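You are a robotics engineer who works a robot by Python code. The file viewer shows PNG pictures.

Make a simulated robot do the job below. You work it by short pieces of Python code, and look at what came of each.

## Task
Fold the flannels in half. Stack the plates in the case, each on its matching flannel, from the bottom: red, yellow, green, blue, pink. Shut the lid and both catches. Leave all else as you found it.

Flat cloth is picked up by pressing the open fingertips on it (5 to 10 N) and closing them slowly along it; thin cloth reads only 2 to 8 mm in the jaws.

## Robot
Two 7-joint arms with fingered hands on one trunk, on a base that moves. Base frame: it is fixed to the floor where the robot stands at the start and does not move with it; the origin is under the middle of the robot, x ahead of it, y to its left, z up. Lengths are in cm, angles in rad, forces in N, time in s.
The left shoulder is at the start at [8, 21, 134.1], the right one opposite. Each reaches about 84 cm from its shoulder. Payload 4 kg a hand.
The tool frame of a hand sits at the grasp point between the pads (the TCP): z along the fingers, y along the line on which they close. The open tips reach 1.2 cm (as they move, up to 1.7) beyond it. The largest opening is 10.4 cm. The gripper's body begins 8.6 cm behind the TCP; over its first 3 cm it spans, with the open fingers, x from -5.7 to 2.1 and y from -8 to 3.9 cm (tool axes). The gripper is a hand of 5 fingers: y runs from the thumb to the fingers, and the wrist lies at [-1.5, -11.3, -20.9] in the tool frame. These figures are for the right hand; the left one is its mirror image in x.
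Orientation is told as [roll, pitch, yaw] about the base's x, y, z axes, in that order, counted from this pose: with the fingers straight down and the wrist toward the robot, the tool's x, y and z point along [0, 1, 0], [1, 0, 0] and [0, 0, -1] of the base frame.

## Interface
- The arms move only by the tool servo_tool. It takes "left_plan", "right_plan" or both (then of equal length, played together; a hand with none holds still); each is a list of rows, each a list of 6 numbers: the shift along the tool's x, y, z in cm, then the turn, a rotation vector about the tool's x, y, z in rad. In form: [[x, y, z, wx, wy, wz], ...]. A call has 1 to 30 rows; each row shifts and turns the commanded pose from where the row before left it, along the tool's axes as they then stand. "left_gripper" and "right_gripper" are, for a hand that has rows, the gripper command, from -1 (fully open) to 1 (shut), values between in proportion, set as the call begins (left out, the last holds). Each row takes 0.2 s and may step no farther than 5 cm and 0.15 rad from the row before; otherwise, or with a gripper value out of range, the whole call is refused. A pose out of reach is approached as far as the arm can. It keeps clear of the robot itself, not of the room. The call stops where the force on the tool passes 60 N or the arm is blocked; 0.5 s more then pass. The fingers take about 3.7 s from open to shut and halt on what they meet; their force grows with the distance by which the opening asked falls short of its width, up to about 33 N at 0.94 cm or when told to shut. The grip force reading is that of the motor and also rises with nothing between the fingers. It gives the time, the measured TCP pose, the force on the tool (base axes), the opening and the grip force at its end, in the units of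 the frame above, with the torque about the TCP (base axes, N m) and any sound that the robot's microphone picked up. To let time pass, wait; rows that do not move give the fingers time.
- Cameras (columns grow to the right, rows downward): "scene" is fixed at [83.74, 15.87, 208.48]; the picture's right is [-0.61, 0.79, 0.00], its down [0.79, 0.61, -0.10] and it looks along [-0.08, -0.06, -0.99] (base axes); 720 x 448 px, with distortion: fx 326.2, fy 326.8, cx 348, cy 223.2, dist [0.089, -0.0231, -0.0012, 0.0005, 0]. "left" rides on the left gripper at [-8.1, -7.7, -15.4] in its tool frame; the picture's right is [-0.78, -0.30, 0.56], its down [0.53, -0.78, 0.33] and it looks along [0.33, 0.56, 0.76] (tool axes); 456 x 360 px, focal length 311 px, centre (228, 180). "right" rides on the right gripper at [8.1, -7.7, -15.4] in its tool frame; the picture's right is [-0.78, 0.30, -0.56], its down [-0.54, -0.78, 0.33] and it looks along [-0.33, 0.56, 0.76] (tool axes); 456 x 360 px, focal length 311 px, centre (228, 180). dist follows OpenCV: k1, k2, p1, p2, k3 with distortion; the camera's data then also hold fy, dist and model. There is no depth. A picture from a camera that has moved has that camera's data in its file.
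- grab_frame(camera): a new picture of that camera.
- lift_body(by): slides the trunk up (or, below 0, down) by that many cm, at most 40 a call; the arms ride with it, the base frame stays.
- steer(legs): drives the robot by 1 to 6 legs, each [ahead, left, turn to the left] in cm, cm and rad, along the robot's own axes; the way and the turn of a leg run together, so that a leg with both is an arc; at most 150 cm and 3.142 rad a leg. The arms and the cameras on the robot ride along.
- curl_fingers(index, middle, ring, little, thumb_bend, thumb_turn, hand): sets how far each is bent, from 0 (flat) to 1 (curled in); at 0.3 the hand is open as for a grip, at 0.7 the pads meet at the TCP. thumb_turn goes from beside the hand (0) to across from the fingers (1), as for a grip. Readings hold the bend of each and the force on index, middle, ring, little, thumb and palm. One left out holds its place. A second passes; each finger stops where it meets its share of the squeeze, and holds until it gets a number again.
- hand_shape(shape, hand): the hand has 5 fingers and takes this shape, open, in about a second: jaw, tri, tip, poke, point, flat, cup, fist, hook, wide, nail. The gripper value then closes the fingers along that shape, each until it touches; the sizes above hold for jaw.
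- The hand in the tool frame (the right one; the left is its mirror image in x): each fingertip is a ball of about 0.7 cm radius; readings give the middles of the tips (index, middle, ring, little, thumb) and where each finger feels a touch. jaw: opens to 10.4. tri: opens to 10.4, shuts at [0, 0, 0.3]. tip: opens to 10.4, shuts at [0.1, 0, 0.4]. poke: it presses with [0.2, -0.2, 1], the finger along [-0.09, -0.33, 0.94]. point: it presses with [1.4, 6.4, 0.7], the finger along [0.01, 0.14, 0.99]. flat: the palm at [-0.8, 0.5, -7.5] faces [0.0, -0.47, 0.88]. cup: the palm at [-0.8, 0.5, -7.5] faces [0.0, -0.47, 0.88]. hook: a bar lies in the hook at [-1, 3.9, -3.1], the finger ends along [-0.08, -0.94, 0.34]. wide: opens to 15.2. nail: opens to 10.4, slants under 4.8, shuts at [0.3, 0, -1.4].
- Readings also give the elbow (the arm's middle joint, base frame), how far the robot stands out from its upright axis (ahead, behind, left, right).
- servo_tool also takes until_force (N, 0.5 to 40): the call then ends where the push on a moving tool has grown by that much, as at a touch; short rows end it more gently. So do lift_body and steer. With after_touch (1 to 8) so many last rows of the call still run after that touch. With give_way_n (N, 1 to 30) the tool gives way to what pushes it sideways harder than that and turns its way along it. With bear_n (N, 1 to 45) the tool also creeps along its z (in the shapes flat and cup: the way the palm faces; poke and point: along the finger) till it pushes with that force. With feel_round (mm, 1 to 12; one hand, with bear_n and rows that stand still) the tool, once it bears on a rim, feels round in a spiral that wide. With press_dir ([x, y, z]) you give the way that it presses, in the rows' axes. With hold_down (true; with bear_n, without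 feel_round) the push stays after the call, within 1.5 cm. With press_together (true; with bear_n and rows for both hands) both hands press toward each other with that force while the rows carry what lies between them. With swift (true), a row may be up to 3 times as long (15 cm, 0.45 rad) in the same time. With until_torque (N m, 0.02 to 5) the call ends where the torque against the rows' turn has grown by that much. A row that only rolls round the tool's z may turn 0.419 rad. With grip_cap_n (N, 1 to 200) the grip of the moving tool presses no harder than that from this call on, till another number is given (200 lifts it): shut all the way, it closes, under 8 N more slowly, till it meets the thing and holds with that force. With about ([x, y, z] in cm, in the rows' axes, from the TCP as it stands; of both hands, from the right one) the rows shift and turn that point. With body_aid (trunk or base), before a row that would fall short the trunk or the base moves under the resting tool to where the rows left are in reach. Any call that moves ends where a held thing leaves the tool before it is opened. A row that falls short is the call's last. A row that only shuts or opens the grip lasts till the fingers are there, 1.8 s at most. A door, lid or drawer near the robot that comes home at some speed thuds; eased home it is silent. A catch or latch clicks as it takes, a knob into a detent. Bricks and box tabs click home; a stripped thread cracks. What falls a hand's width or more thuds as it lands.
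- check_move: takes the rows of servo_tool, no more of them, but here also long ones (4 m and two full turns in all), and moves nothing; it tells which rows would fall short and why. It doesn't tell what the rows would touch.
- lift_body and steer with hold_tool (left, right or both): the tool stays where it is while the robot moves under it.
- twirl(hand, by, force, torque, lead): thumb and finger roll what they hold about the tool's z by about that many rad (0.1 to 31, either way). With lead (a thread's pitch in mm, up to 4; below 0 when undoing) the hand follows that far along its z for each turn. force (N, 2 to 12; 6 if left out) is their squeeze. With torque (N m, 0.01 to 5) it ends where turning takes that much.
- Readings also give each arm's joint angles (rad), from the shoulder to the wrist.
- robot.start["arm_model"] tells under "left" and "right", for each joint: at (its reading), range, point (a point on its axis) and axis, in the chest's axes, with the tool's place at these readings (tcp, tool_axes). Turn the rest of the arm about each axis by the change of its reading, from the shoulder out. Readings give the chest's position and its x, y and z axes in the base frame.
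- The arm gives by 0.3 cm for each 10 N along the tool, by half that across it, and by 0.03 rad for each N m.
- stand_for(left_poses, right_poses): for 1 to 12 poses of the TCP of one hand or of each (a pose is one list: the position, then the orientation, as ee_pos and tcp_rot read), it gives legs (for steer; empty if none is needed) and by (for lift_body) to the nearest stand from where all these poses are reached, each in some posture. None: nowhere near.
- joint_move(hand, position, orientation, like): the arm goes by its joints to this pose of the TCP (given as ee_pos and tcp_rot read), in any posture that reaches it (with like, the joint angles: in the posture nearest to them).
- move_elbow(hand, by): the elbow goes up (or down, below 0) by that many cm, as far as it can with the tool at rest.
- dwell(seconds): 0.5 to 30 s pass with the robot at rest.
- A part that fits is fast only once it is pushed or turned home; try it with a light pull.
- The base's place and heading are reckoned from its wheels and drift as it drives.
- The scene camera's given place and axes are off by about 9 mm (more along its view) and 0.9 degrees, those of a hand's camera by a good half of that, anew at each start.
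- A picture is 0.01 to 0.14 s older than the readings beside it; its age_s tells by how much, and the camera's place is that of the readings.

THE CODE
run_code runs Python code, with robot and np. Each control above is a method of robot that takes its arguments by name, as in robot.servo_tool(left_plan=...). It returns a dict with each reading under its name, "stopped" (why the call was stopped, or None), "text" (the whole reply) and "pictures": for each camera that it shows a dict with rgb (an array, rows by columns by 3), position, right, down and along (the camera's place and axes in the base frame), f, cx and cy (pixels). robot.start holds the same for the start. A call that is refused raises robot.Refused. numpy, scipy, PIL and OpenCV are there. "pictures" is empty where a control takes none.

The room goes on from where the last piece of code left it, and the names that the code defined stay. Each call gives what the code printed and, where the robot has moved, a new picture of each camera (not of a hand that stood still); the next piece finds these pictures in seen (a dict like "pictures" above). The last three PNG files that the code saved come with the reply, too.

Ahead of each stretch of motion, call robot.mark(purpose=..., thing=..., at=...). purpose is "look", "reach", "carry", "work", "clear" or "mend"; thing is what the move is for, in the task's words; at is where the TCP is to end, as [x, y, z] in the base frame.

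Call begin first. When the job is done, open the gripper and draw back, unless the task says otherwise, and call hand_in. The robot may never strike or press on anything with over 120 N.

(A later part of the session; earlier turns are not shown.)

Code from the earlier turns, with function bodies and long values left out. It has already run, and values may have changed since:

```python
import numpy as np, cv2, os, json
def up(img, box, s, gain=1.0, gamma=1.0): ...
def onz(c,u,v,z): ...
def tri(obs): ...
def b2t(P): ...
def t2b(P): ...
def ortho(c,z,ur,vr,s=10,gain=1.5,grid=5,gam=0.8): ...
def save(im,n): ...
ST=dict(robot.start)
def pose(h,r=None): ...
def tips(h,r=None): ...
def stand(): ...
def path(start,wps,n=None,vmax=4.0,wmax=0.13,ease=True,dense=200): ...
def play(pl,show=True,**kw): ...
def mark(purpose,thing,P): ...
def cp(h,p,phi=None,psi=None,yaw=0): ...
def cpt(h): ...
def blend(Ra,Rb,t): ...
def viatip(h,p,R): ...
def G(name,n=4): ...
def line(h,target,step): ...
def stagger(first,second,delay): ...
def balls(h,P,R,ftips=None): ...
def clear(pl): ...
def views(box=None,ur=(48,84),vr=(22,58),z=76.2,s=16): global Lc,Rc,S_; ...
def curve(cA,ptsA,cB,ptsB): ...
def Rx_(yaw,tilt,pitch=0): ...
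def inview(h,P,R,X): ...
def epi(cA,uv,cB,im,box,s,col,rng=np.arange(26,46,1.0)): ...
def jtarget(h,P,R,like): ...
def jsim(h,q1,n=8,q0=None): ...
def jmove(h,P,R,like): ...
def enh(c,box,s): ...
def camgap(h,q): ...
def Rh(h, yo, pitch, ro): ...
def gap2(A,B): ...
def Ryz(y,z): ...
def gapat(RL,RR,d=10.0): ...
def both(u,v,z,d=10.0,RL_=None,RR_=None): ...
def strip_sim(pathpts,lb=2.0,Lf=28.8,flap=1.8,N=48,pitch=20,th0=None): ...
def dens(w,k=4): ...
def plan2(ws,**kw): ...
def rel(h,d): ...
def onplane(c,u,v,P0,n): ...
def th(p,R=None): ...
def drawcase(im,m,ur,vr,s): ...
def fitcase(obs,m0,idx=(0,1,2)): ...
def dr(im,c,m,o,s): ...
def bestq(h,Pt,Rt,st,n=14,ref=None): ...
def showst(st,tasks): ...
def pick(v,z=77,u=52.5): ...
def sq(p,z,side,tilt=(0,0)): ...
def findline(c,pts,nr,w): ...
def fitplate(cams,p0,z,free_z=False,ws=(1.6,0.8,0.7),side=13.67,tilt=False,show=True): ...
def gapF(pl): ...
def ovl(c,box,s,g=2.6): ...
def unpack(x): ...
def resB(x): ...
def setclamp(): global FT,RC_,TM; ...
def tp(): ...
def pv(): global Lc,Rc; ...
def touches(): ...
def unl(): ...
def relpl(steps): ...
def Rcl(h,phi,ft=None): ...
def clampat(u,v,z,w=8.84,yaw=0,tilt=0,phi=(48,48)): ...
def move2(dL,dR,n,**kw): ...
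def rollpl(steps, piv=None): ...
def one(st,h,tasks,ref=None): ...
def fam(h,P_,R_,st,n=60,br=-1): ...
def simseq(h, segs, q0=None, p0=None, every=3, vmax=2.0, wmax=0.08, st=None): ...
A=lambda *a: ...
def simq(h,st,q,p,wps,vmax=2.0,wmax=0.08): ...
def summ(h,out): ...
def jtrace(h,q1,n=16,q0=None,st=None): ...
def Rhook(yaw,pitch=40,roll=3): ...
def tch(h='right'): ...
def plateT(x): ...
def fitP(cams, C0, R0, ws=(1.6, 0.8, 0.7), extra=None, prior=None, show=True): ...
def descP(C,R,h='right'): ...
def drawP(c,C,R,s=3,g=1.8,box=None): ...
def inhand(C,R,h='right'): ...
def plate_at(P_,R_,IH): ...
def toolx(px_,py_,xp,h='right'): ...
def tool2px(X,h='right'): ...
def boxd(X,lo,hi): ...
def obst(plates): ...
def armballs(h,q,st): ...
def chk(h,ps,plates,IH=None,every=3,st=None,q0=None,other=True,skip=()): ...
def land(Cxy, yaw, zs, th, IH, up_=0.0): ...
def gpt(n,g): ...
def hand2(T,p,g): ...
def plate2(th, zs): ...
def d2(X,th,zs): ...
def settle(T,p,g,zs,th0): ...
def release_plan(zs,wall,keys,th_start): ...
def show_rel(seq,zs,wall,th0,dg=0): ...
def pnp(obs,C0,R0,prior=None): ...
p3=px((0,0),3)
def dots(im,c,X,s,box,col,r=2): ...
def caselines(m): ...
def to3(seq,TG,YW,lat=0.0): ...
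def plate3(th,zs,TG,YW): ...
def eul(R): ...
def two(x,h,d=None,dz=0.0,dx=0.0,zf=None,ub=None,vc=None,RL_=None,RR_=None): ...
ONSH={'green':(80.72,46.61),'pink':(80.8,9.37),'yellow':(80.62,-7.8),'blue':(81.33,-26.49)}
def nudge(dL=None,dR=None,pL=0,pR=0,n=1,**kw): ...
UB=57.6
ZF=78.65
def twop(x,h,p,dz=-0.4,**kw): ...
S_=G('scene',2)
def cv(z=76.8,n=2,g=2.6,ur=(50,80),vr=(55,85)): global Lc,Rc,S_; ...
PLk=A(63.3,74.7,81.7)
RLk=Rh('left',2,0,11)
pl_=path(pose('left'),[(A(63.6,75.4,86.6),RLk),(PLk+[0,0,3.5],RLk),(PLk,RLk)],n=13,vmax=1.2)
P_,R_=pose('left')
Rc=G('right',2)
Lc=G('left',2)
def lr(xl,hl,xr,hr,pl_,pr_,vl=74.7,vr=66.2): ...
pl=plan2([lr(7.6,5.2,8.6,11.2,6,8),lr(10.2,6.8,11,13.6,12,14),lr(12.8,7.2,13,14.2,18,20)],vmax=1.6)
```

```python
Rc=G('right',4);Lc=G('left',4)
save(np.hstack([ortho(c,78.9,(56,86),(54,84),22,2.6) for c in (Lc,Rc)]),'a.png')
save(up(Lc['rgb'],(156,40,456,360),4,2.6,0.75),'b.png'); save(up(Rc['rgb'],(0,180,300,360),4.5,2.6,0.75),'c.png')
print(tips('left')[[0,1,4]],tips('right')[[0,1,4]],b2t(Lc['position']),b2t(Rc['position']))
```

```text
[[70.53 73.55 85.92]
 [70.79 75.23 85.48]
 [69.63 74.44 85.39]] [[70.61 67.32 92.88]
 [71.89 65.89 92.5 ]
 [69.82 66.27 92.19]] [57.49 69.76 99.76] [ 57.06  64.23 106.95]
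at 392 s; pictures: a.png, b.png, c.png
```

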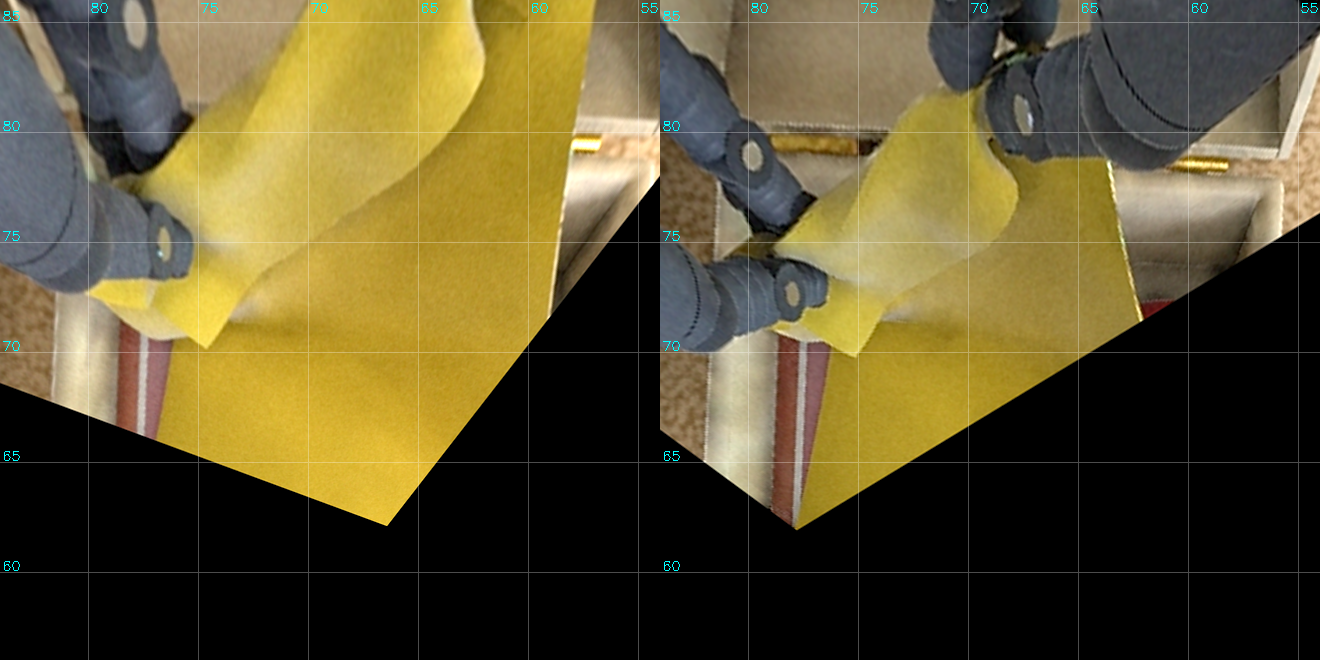

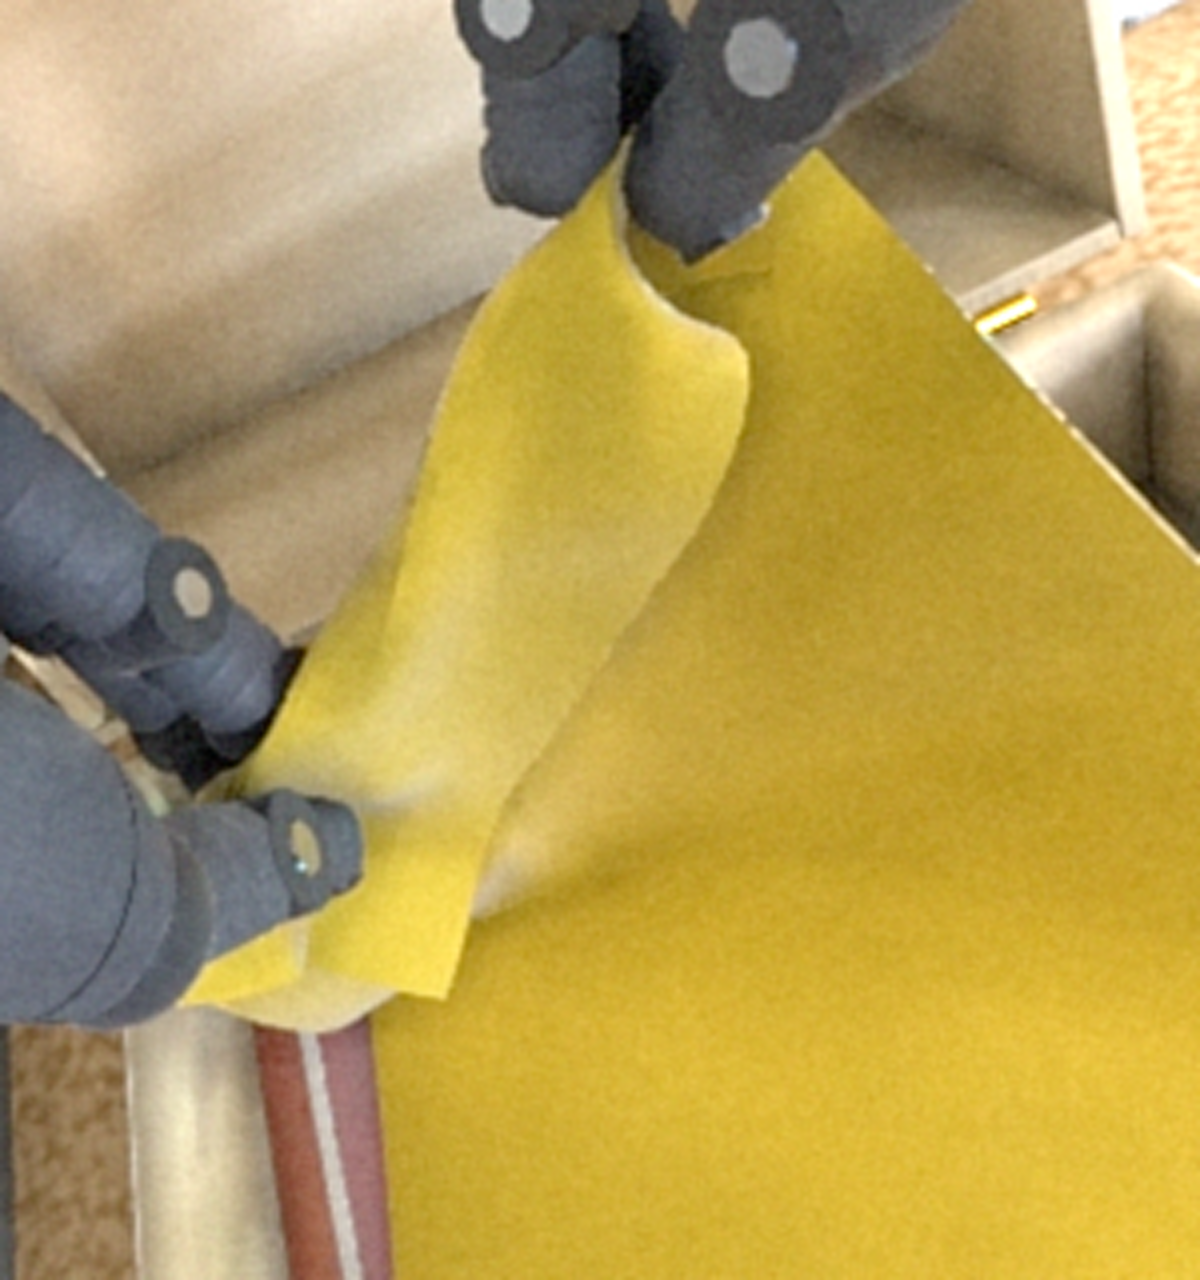

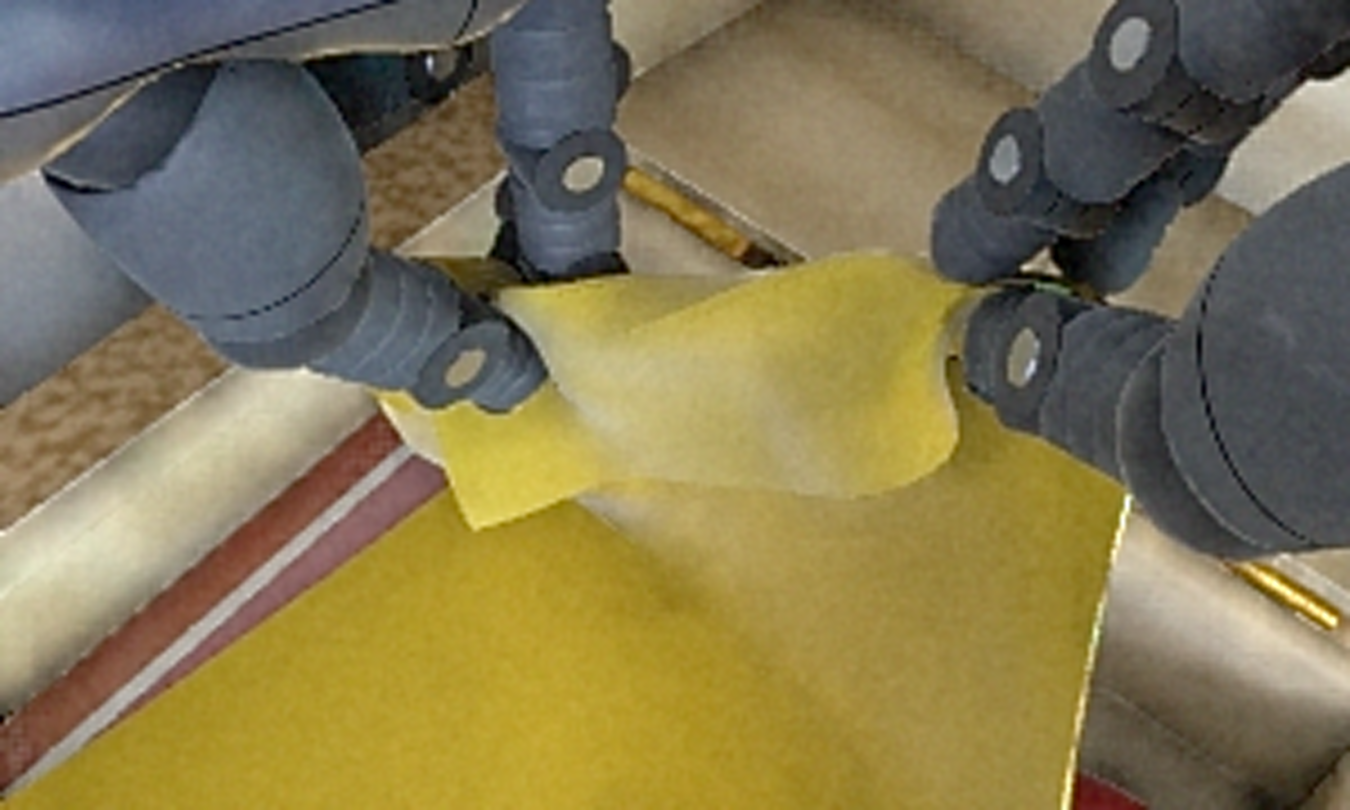

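```python
pl=plan2([lr(13.4,5.8,13.4,14.3,20,20,74.5,68.1),lr(15.0,5.2,15.0,13.7,22,22,74.9,68.4),lr(16.2,3.7,16.2,12.2,25,24,74.7,68.2)],vmax=1.0); print(clear(pl))
chk('left',pl['left'],ONSH,None,every=30,other=False); chk('right',pl['right'],ONSH,None,every=30,other=False)
if clear(pl).min()>0.3:
    r=play(pl)
    cv(78.9); save(np.hstack([ortho(c,78.9,(52,82),(55,85),20,2.6) for c in (Lc,S_,Rc)]),'a.png')
```

```text
[5.1 4.9 4.3 4.4 4.4 4.5 4.5 4.5]
 0 [70.5 74.6 85.7] q [ 0.7  0.4 -0.5  1.3  0.8 -0.9 -0.6] dq0.03  hand 3.1 side#2 
 6 [73.7 74.8 82.6] q [ 0.7  0.4 -0.5  1.1  1.1 -0.7 -0.9] dq0.05  hand 0.5 cB#8 
 7 [73.8 74.7 82.4] q [ 0.7  0.4 -0.5  1.1  1.1 -0.7 -0.9] dq0.02  hand 0.3 cB#8 
 0 [70.5 66.6 92.8] q [-0.2  0.8 -1.   1.2 -0.1 -0.8  1.4] dq0.03  hand 3.3 lidmid#6 
 5 [73.3 68.4 91.7] q [-0.3  0.8 -1.   1.  -0.2 -0.7  1.5] dq0.04  hand 0.9 lidmid#6 
 6 [73.7 68.3 91.1] q [-0.3  0.8 -1.   0.9 -0.3 -0.6  1.5] dq0.03  hand 0.6 lidmid#6 
 7 [73.8 68.2 90.9] q [-0.3  0.8 -1.   0.9 -0.3 -0.6  1.5] dq0.02  hand 0.4 lidmid#6 
t 393.7 stopped None stand [ 16.81  39.08   8.35 125.17]
  | left joints allow a turn about the tool's z of: [1.396, -3.316]
  | right joints allow a turn about the tool's z of: [1.396, -1.745]
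  | stops so far: 2, the hardest at 64 N
  left tcp [73.85 74.84 82.29] F [ 4.64 -5.24  6.5 ] gap 0.0 ff [0.0, 0.0, 0.0, 0.0, 0.0, 0.0] el [27.56 68.43 96.7 ] q [ 0.69  0.38 -0.44  1.13  1.1  -0.72 -0.93]
  right tcp [73.84 68.08 90.9 ] F [ 0.59  4.57 -4.8 ] gap 0.02 ff [0.1, 0.1, 0.0, 0.0, 0.2, 0.1] el [ 47.21  26.01 103.2 ] q [-0.27  0.79 -0.95  0.96 -0.31 -0.63  1.51]
at 394 s; pictures: scene, right, left, b.png, a.png
```

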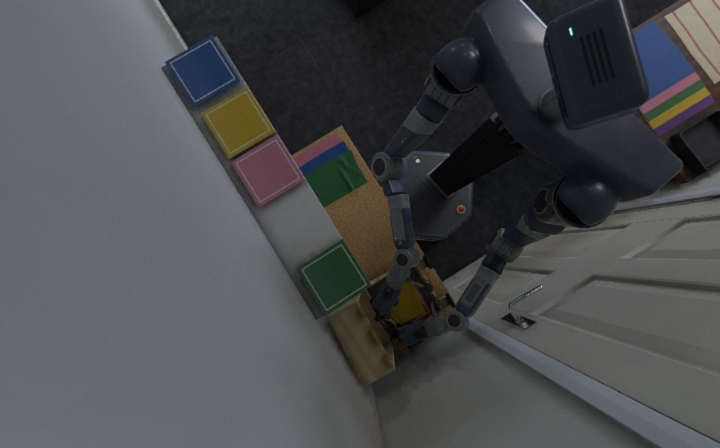

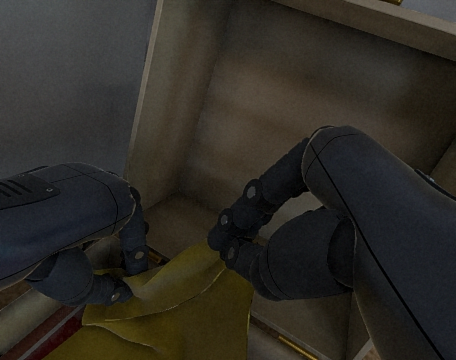

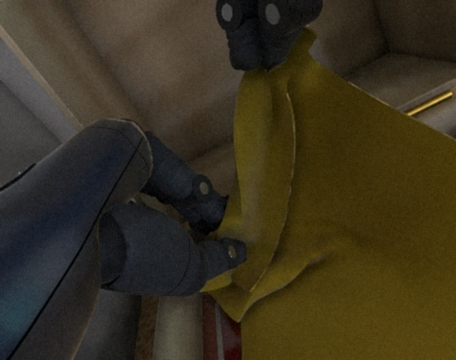

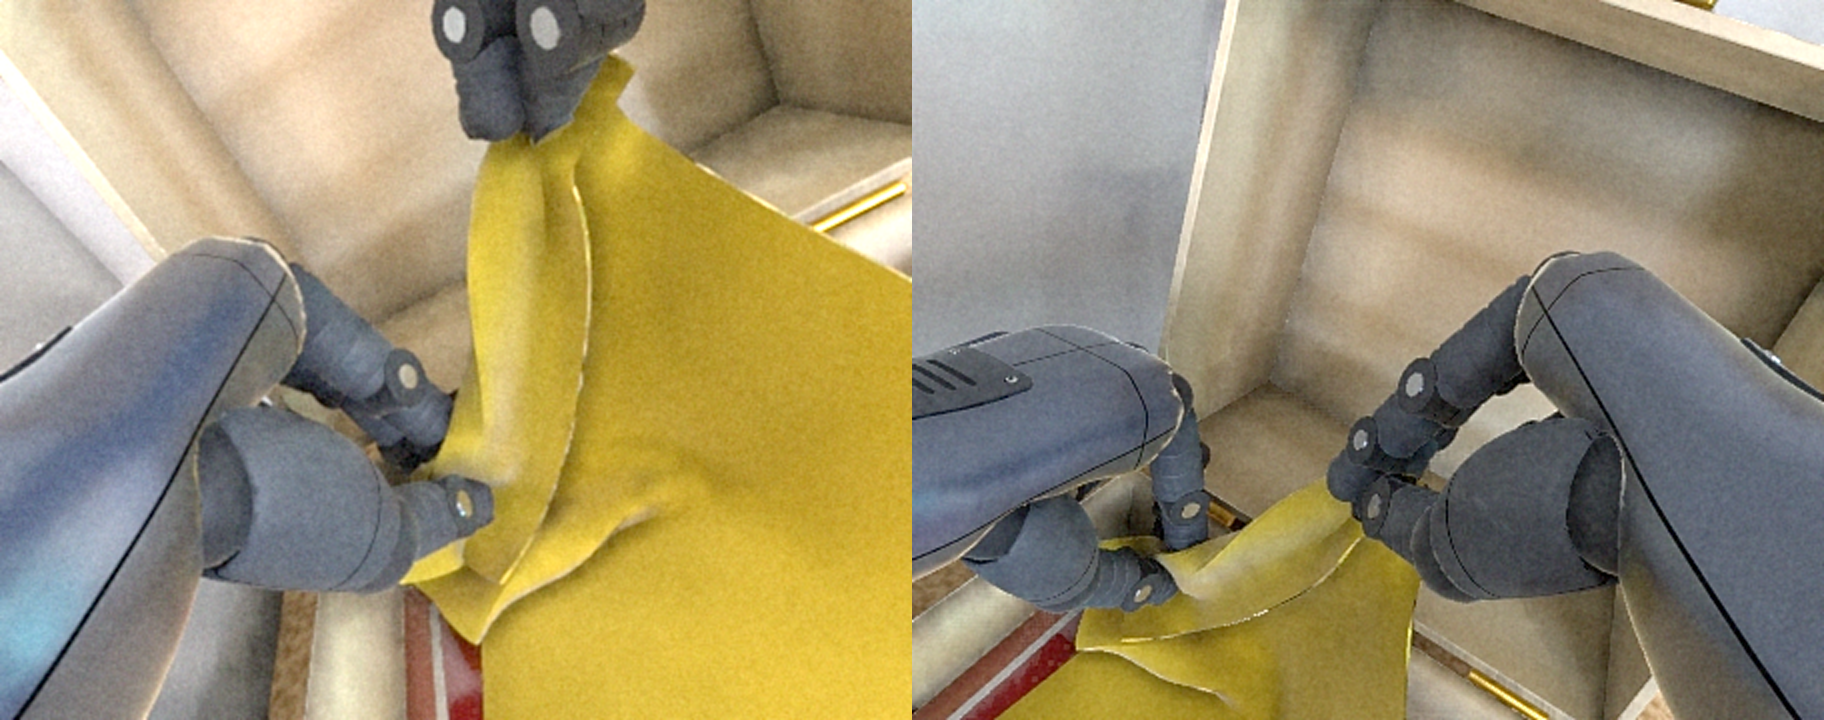

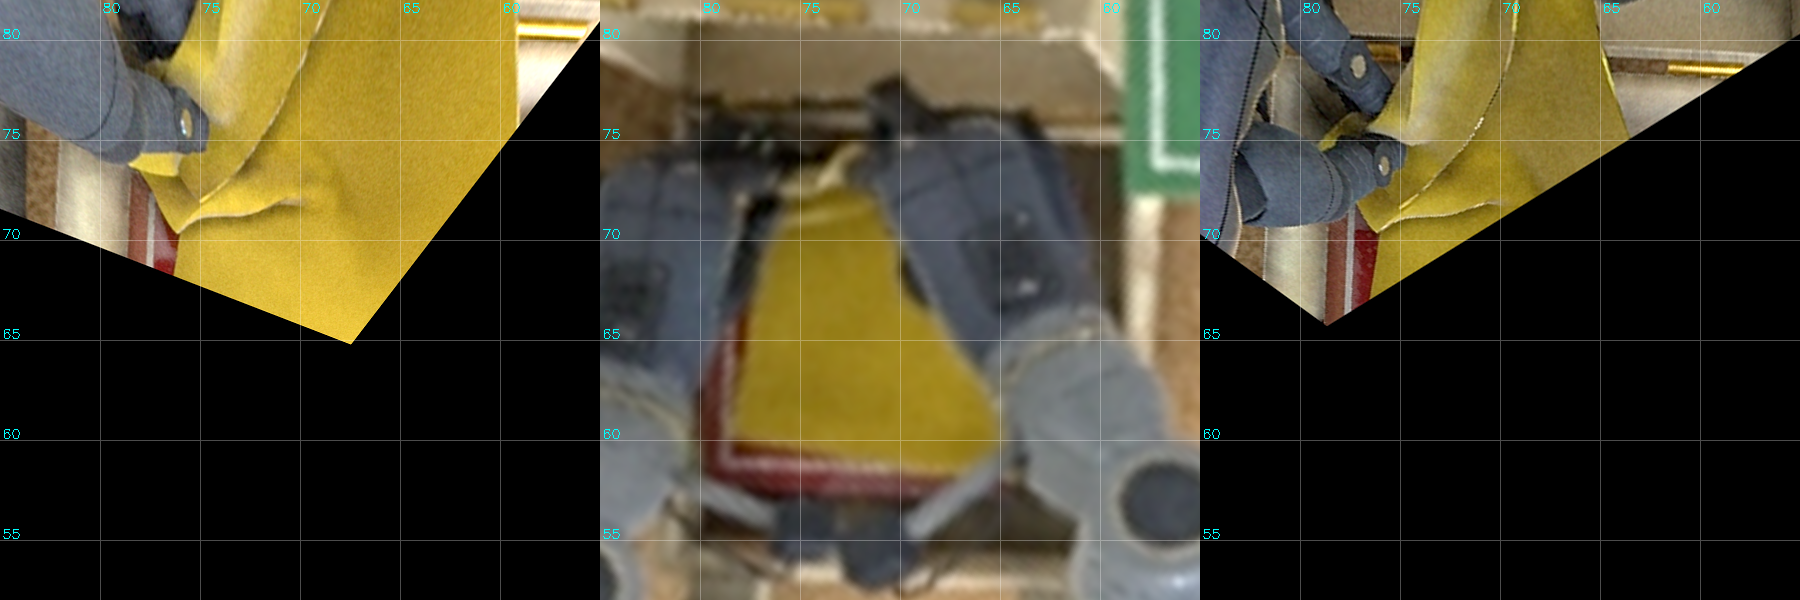

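```python
def lr2(x,h,p,dm=5.2,vl=74.9,vr=66.3,dxl=0.0): return lr(x+dxl,h-dm,x,h,p,p,vl,vr)
pl=plan2([lr(15.2,7.4,15.2,13,22,22,74.9,66.9),lr2(9,20,20),lr2(2,26.3,20),lr2(-0.4,27.7,20)],vmax=2.2); print(clear(pl))
chk('left',pl['left'],ONSH,None,every=30,other=False); chk('right',pl['right'],ONSH,None,every=30,other=False)
if clear(pl).min()>0.3:
    r=play(pl)
    cv(79.5,3); save(up(Lc['rgb'],(0,0,456,360),3,2.6,0.75),'b.png'); save(up(Rc['rgb'],(0,0,456,360),3,2.6,0.75),'c.png')
```

```text
[5.3 5.9 5.5 5.3 5.3 5.2 5.1 5.  4.9 4.7 4.6 4.6 4.5 4.5]
 0 [73.7 74.9 83. ] q [ 0.7  0.4 -0.4  1.1  1.1 -0.7 -0.9] dq0.05  hand 0.7 cB#8 
13 [ 57.2  74.9 101.2] q [ 1.   0.3 -0.4  2.   0.9 -1.5 -0.5] dq0.02  hand 2.7 side#2 
 0 [73.5 67.6 91.1] q [-0.2  0.8 -1.   1.  -0.3 -0.6  1.5] dq0.04  hand 0.7 lidmid#6 
13 [ 57.2  66.3 106.4] q [-0.3  0.8 -1.   1.7 -0.1 -1.4  1.4] dq0.02  hand 13.3 green#6 
t 397.1 stopped None stand [ 16.81  39.08   8.35 125.14]
  | left joints allow a turn about the tool's z of: [3.316, -1.396]
  | right joints allow a turn about the tool's z of: [2.618, -1.396]
  | stops so far: 2, the hardest at 64 N
  left tcp [ 57.11  75.02 101.09] F [ 3.55 -3.4   1.  ] gap 0.0 ff [0.0, 0.1, 0.0, 0.0, 0.0, 0.0] el [23.42 66.36 95.6 ] q [ 1.02  0.25 -0.36  2.03  0.88 -1.54 -0.47]
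  right tcp [ 57.25  66.35 106.49] F [0.54 1.47 0.  ] gap 0.0 ff [0.0, 0.0, 0.0, 0.1, 0.0, 0.0] el [ 47.13  27.37 103.6 ] q [-0.33  0.81 -0.97  1.7  -0.16 -1.44  1.38]
at 398 s; pictures: scene, right, left, a.png, b.png, c.png
```

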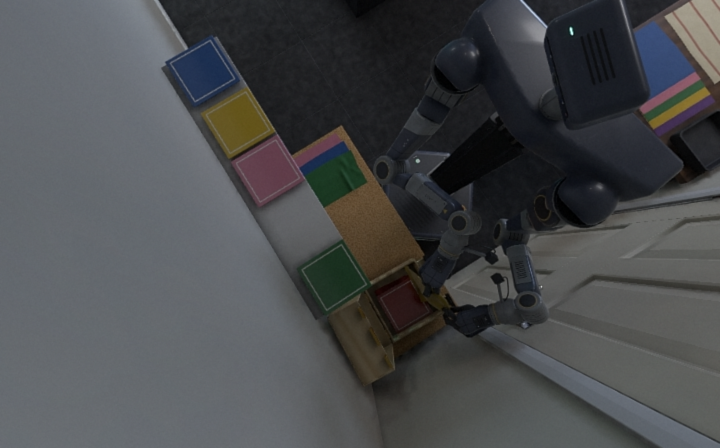

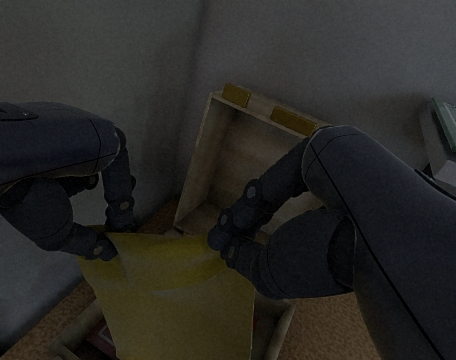

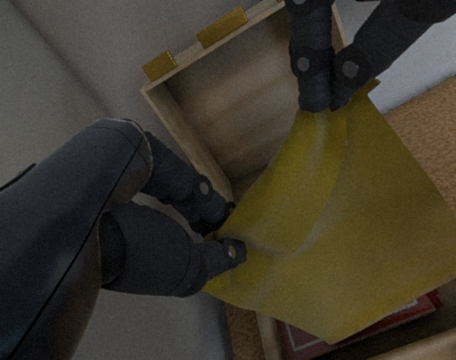

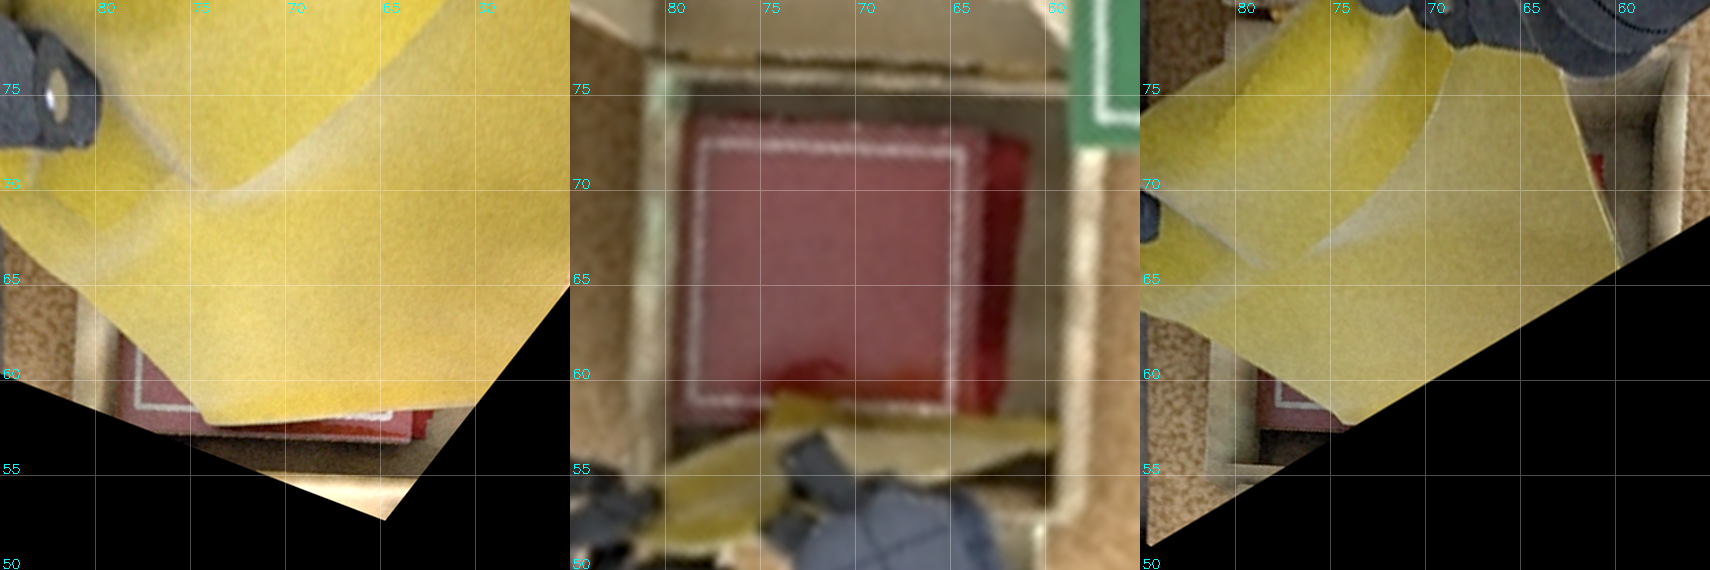

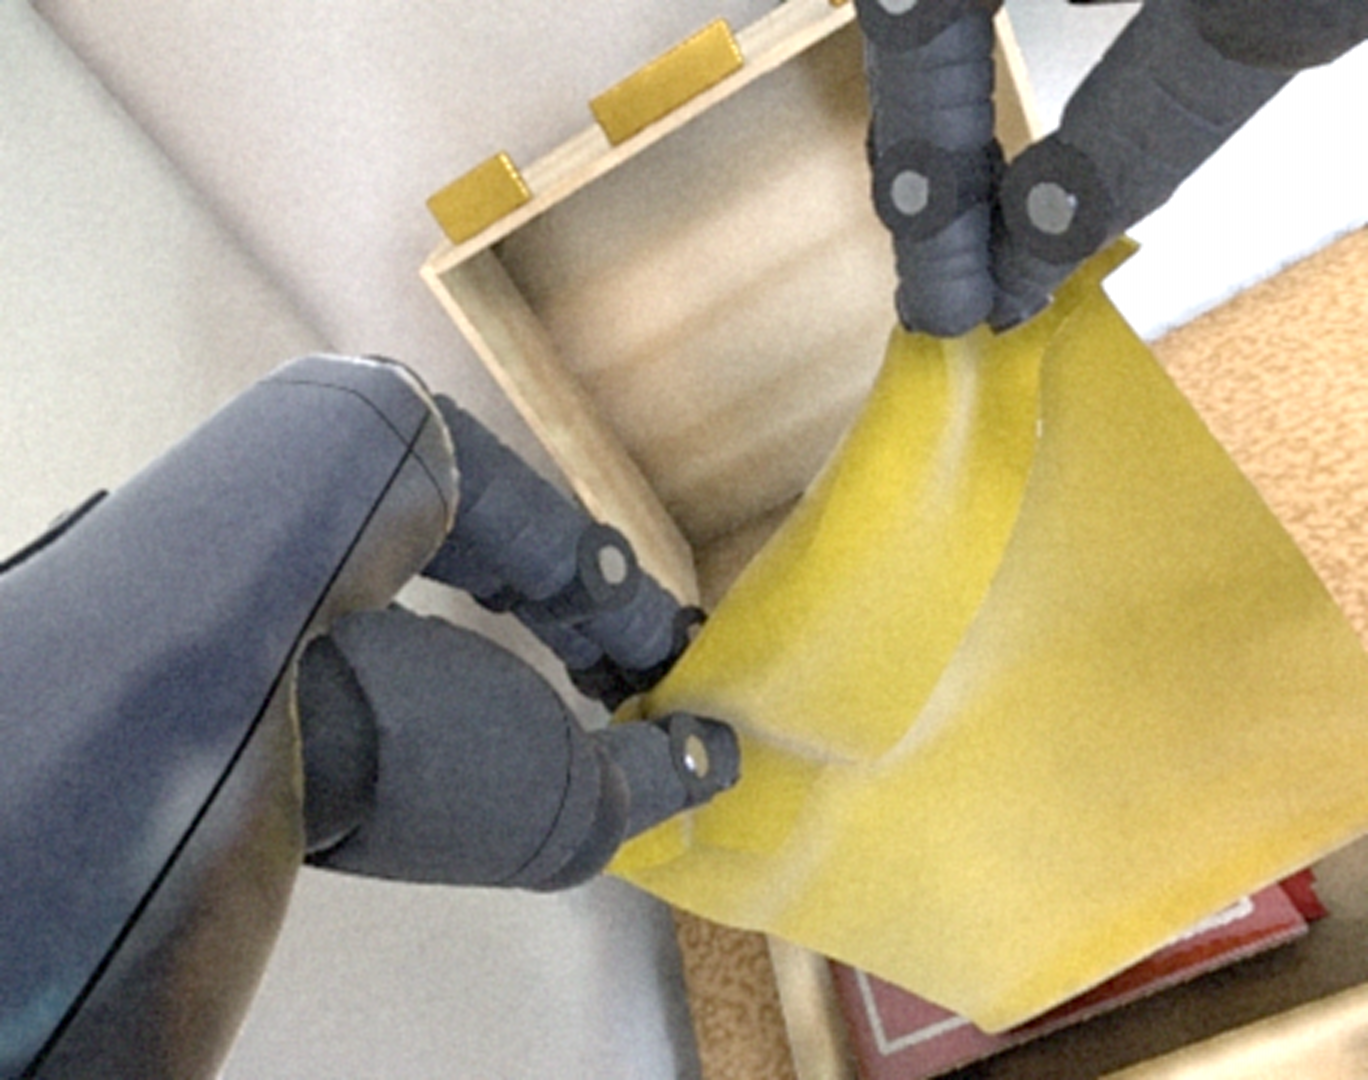

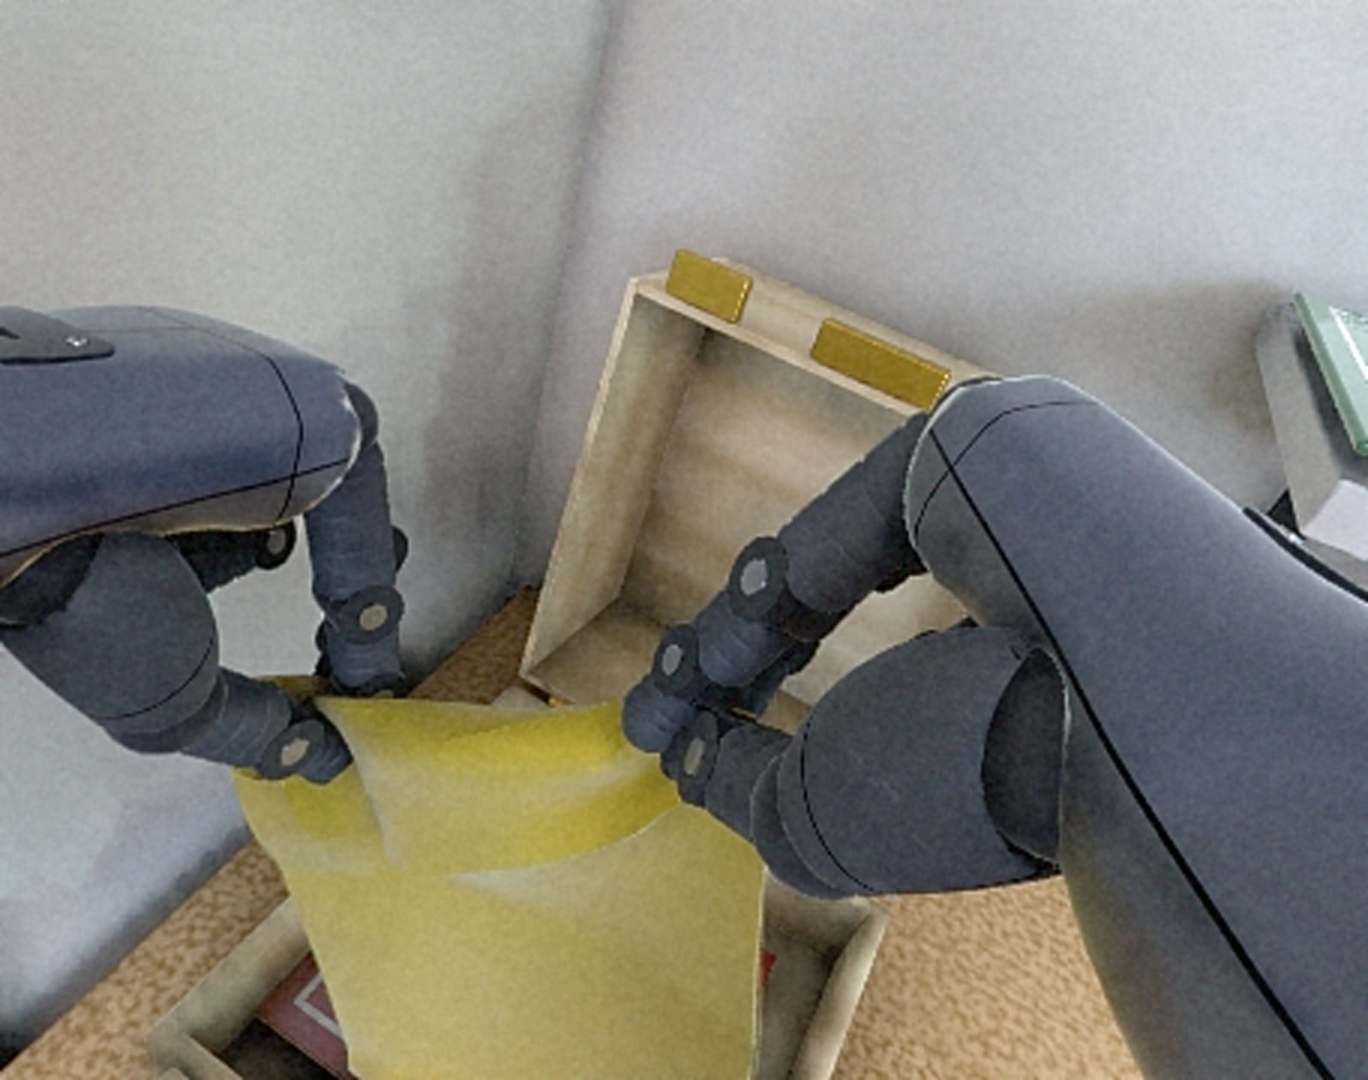

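```python
pl=plan2([lr2(-0.4,27.9,20,dm=3.0,vl=75.2,vr=66.4)],vmax=1.0); print(clear(pl))
r=play(pl); print(ST['right_fingertips'],ST['left_fingertips'])
cv(79.5,3); save(up(Lc['rgb'],(0,0,456,360),3,2.6,0.75),'b.png'); save(up(Rc['rgb'],(0,0,456,360),3,2.6,0.75),'c.png')
```

```text
[4.1 3.7 3.4]
t 399.4 stopped None stand [ 16.81  39.08   8.35 125.14]
  | left joints allow a turn about the tool's z of: [3.316, -1.396]
  | right joints allow a turn about the tool's z of: [1.047, -1.396]
  | stops so far: 2, the hardest at 64 N
  left tcp [ 57.29  75.25 103.58] F [ 1.81 -1.79 -1.3 ] gap 0.0 ff [0.0, 0.0, 0.1, 0.0, 0.0, 0.1] el [24.51 68.58 96.2 ] q [ 1.    0.34 -0.35  2.05  0.9  -1.59 -0.39]
  right tcp [ 57.21  66.39 106.56] F [ 1.18  2.34 -0.2 ] gap 0.0 ff [0.0, 0.1, 0.0, 0.1, 0.0, 0.1] el [ 47.19  27.5  103.7 ] q [-0.33  0.81 -0.96  1.69 -0.14 -1.44  1.36]
[[0.75, -0.21, 0.23], [-0.9, 1.2, 0.31], [-2.5, -0.4, -6.51], [-3.71, -0.51, -7.05], [-0.28, -0.21, 0.09]] [[-1.0, 0.09, 0.35], [0.75, 0.15, 0.49], [2.47, -0.52, -6.44], [3.73, -0.62, -7.0], [-0.11, -0.95, 0.39]]
at 401 s; pictures: scene, left, a.png, b.png, c.png
```

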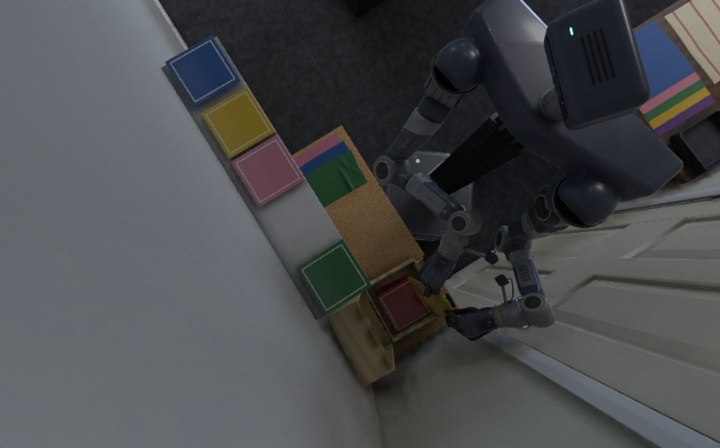

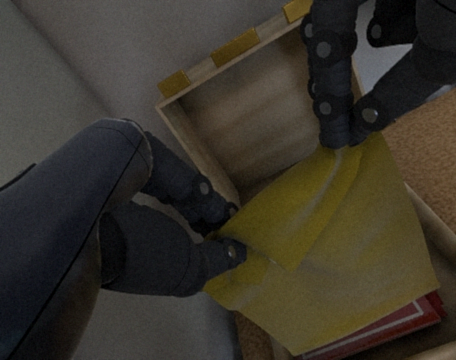

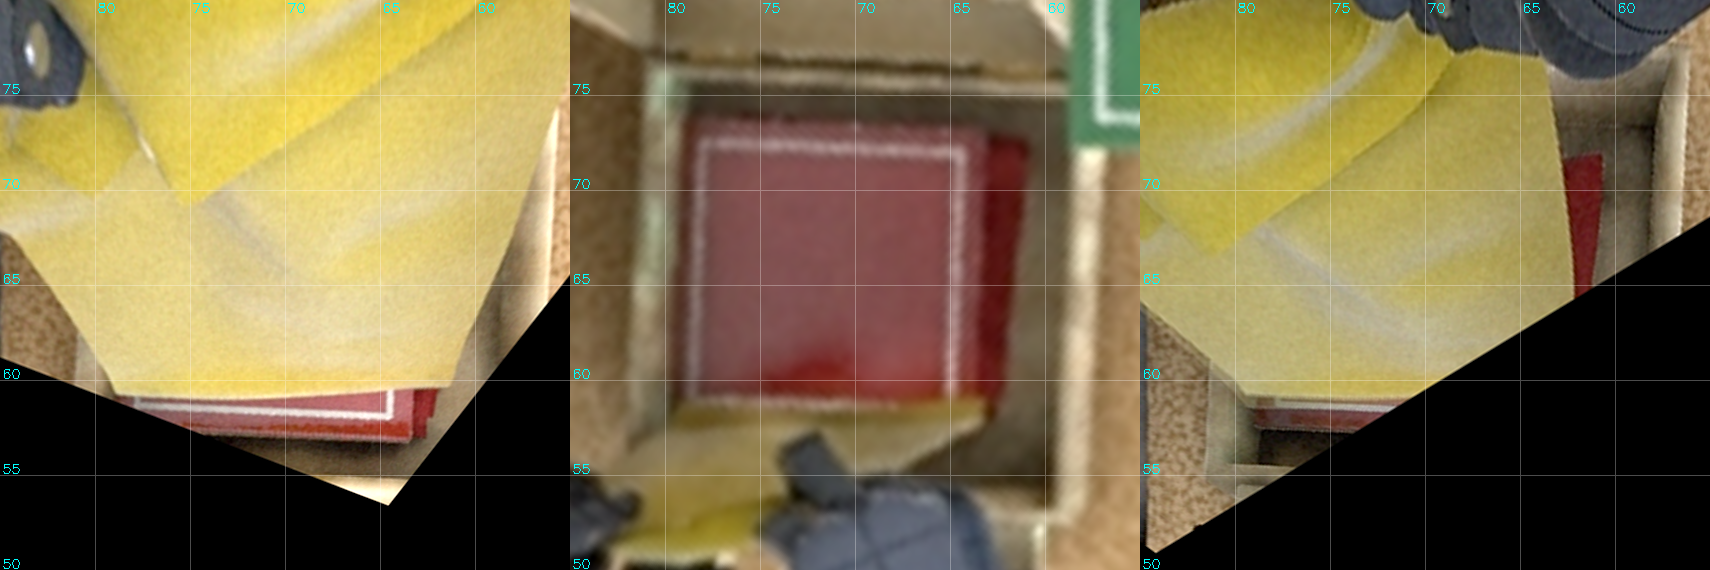

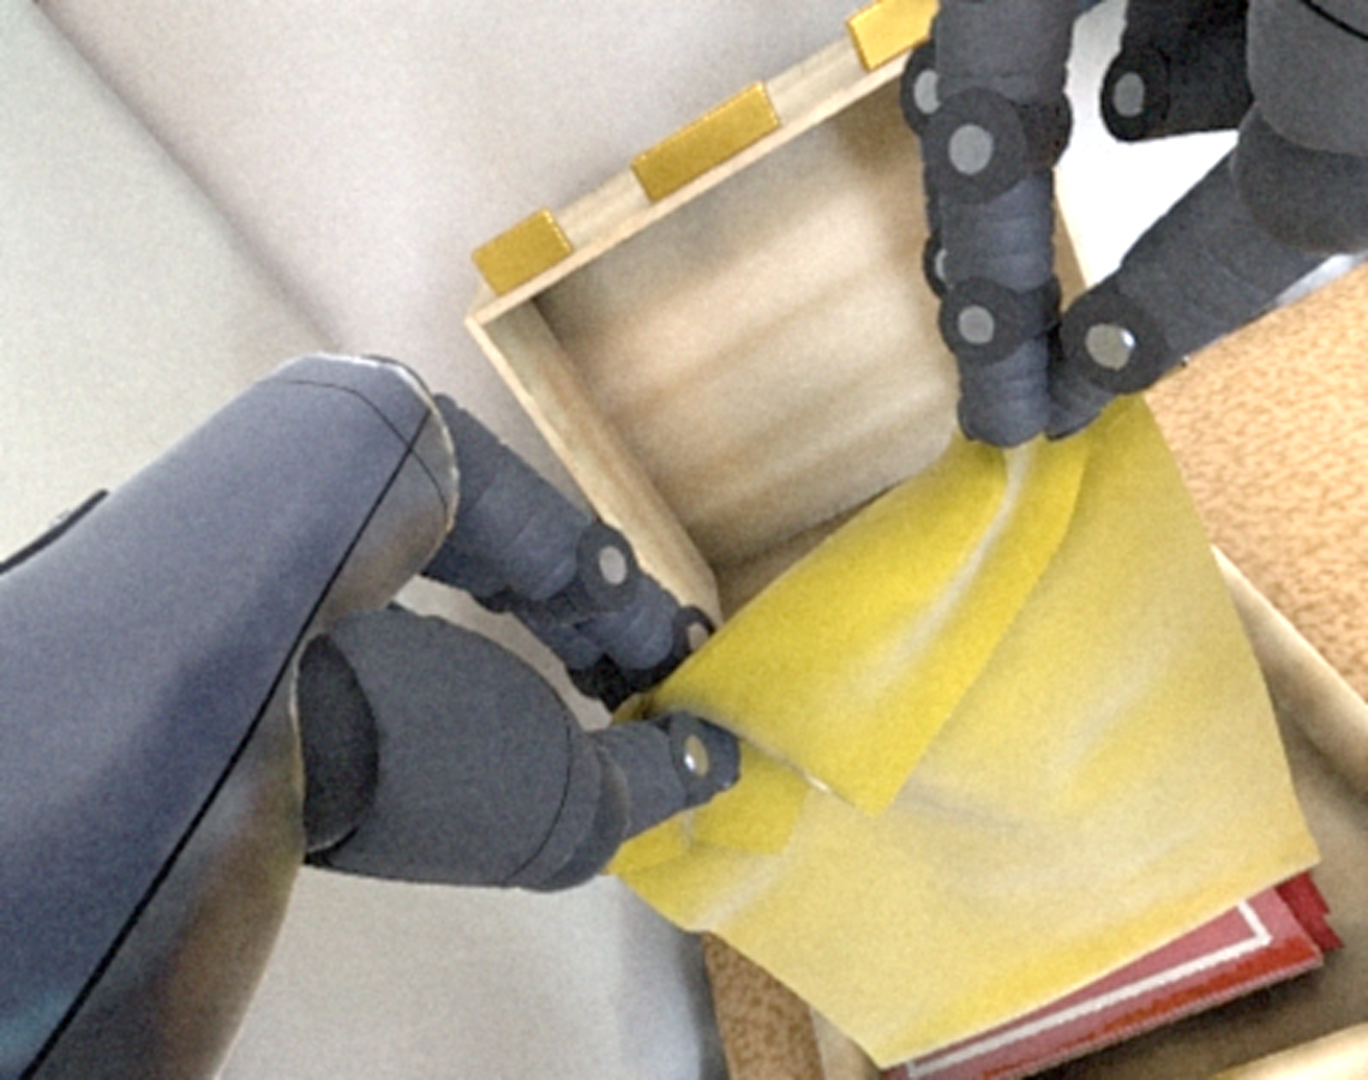

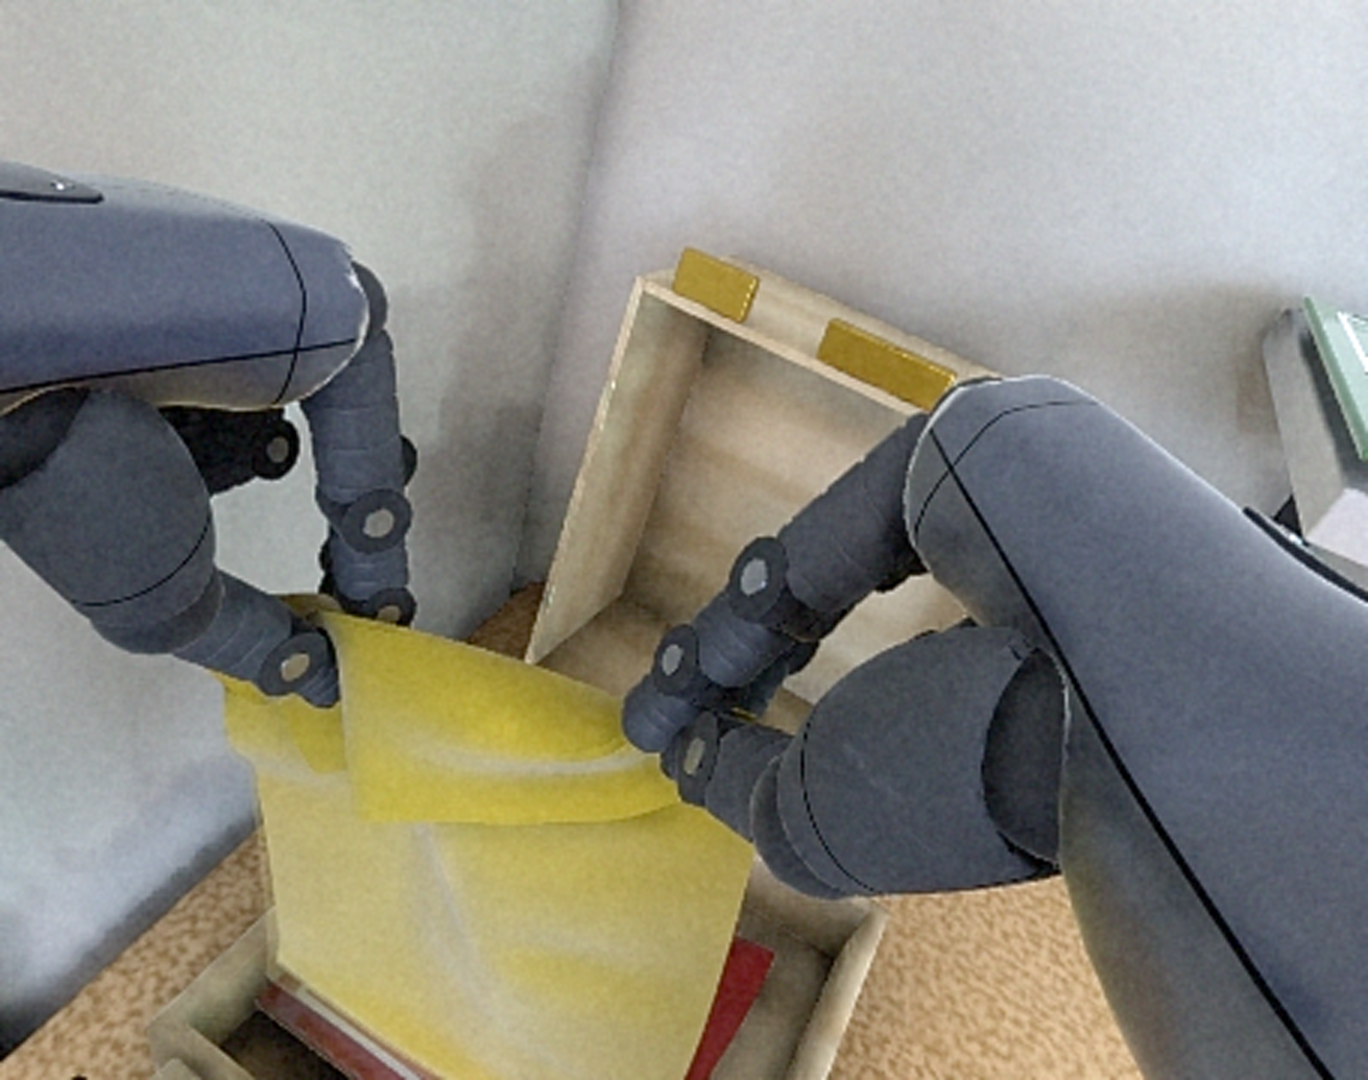

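```python
def SC(c,d=(0.3,-0.65,0)):
    c=dict(c); c['position']=np.array(c['position'])+t2b(A(*d)); return c
Sc=SC(S_)
save(np.hstack([up(S_['rgb'],(400,265,470,335),12,3.0,0.8),ortho(Sc,80.5,(52,66),(58,82),35,3.0)[:490].repeat(1,0).tolist() and np.vstack([ortho(Sc,80.5,(48,72),(58,82),35,3.0)])[:840]]),'a.png')
for nm,a,b in (('bottom left',(878,1063),(275,962)),('flap tip',(878,815),(362,820)),('flap left fold',(608,873),(222,675)),('left edge bump',(705,932),(228,745))):
    P_,e=tri([(Lc,*p3(*a)),(Rc,*p3(*b))]); print(nm,b2t(P_),e)
for z in (79.5,80.5,81.5,82.5): print(z,b2t(onz(Lc,*p3(878,1063),z)),b2t(onz(Rc,*p3(275,962),z)),b2t(onz(Lc,*p3(1321,860),z)))
```

```text
bottom left [57.68 77.94 83.71] [array([0.4, 0.5]), array([ 0.2, -0.5])]
flap tip [ 54.78  72.46 100.74] [array([-0.4, -0.4]), array([-0.1,  0.4])]
flap left fold [ 56.51  78.5  100.41] [array([1.9, 1.4]), array([ 0.1, -2. ])]
left edge bump [55.36 77.26 99.06] [array([-1.8, -2.1]), array([-0.7,  2.2])]
79.5 [59.5  78.93 79.5 ] [59.19 79.47 79.5 ] [59.68 61.35 79.5 ]
80.5 [59.08 78.7  80.5 ] [58.82 79.1  80.5 ] [59.26 61.59 80.5 ]
81.5 [58.66 78.47 81.5 ] [58.45 78.73 81.5 ] [58.83 61.83 81.5 ]
82.5 [58.24 78.24 82.5 ] [58.07 78.36 82.5 ] [58.41 62.07 82.5 ]
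at 401 s; pictures: a.png
```

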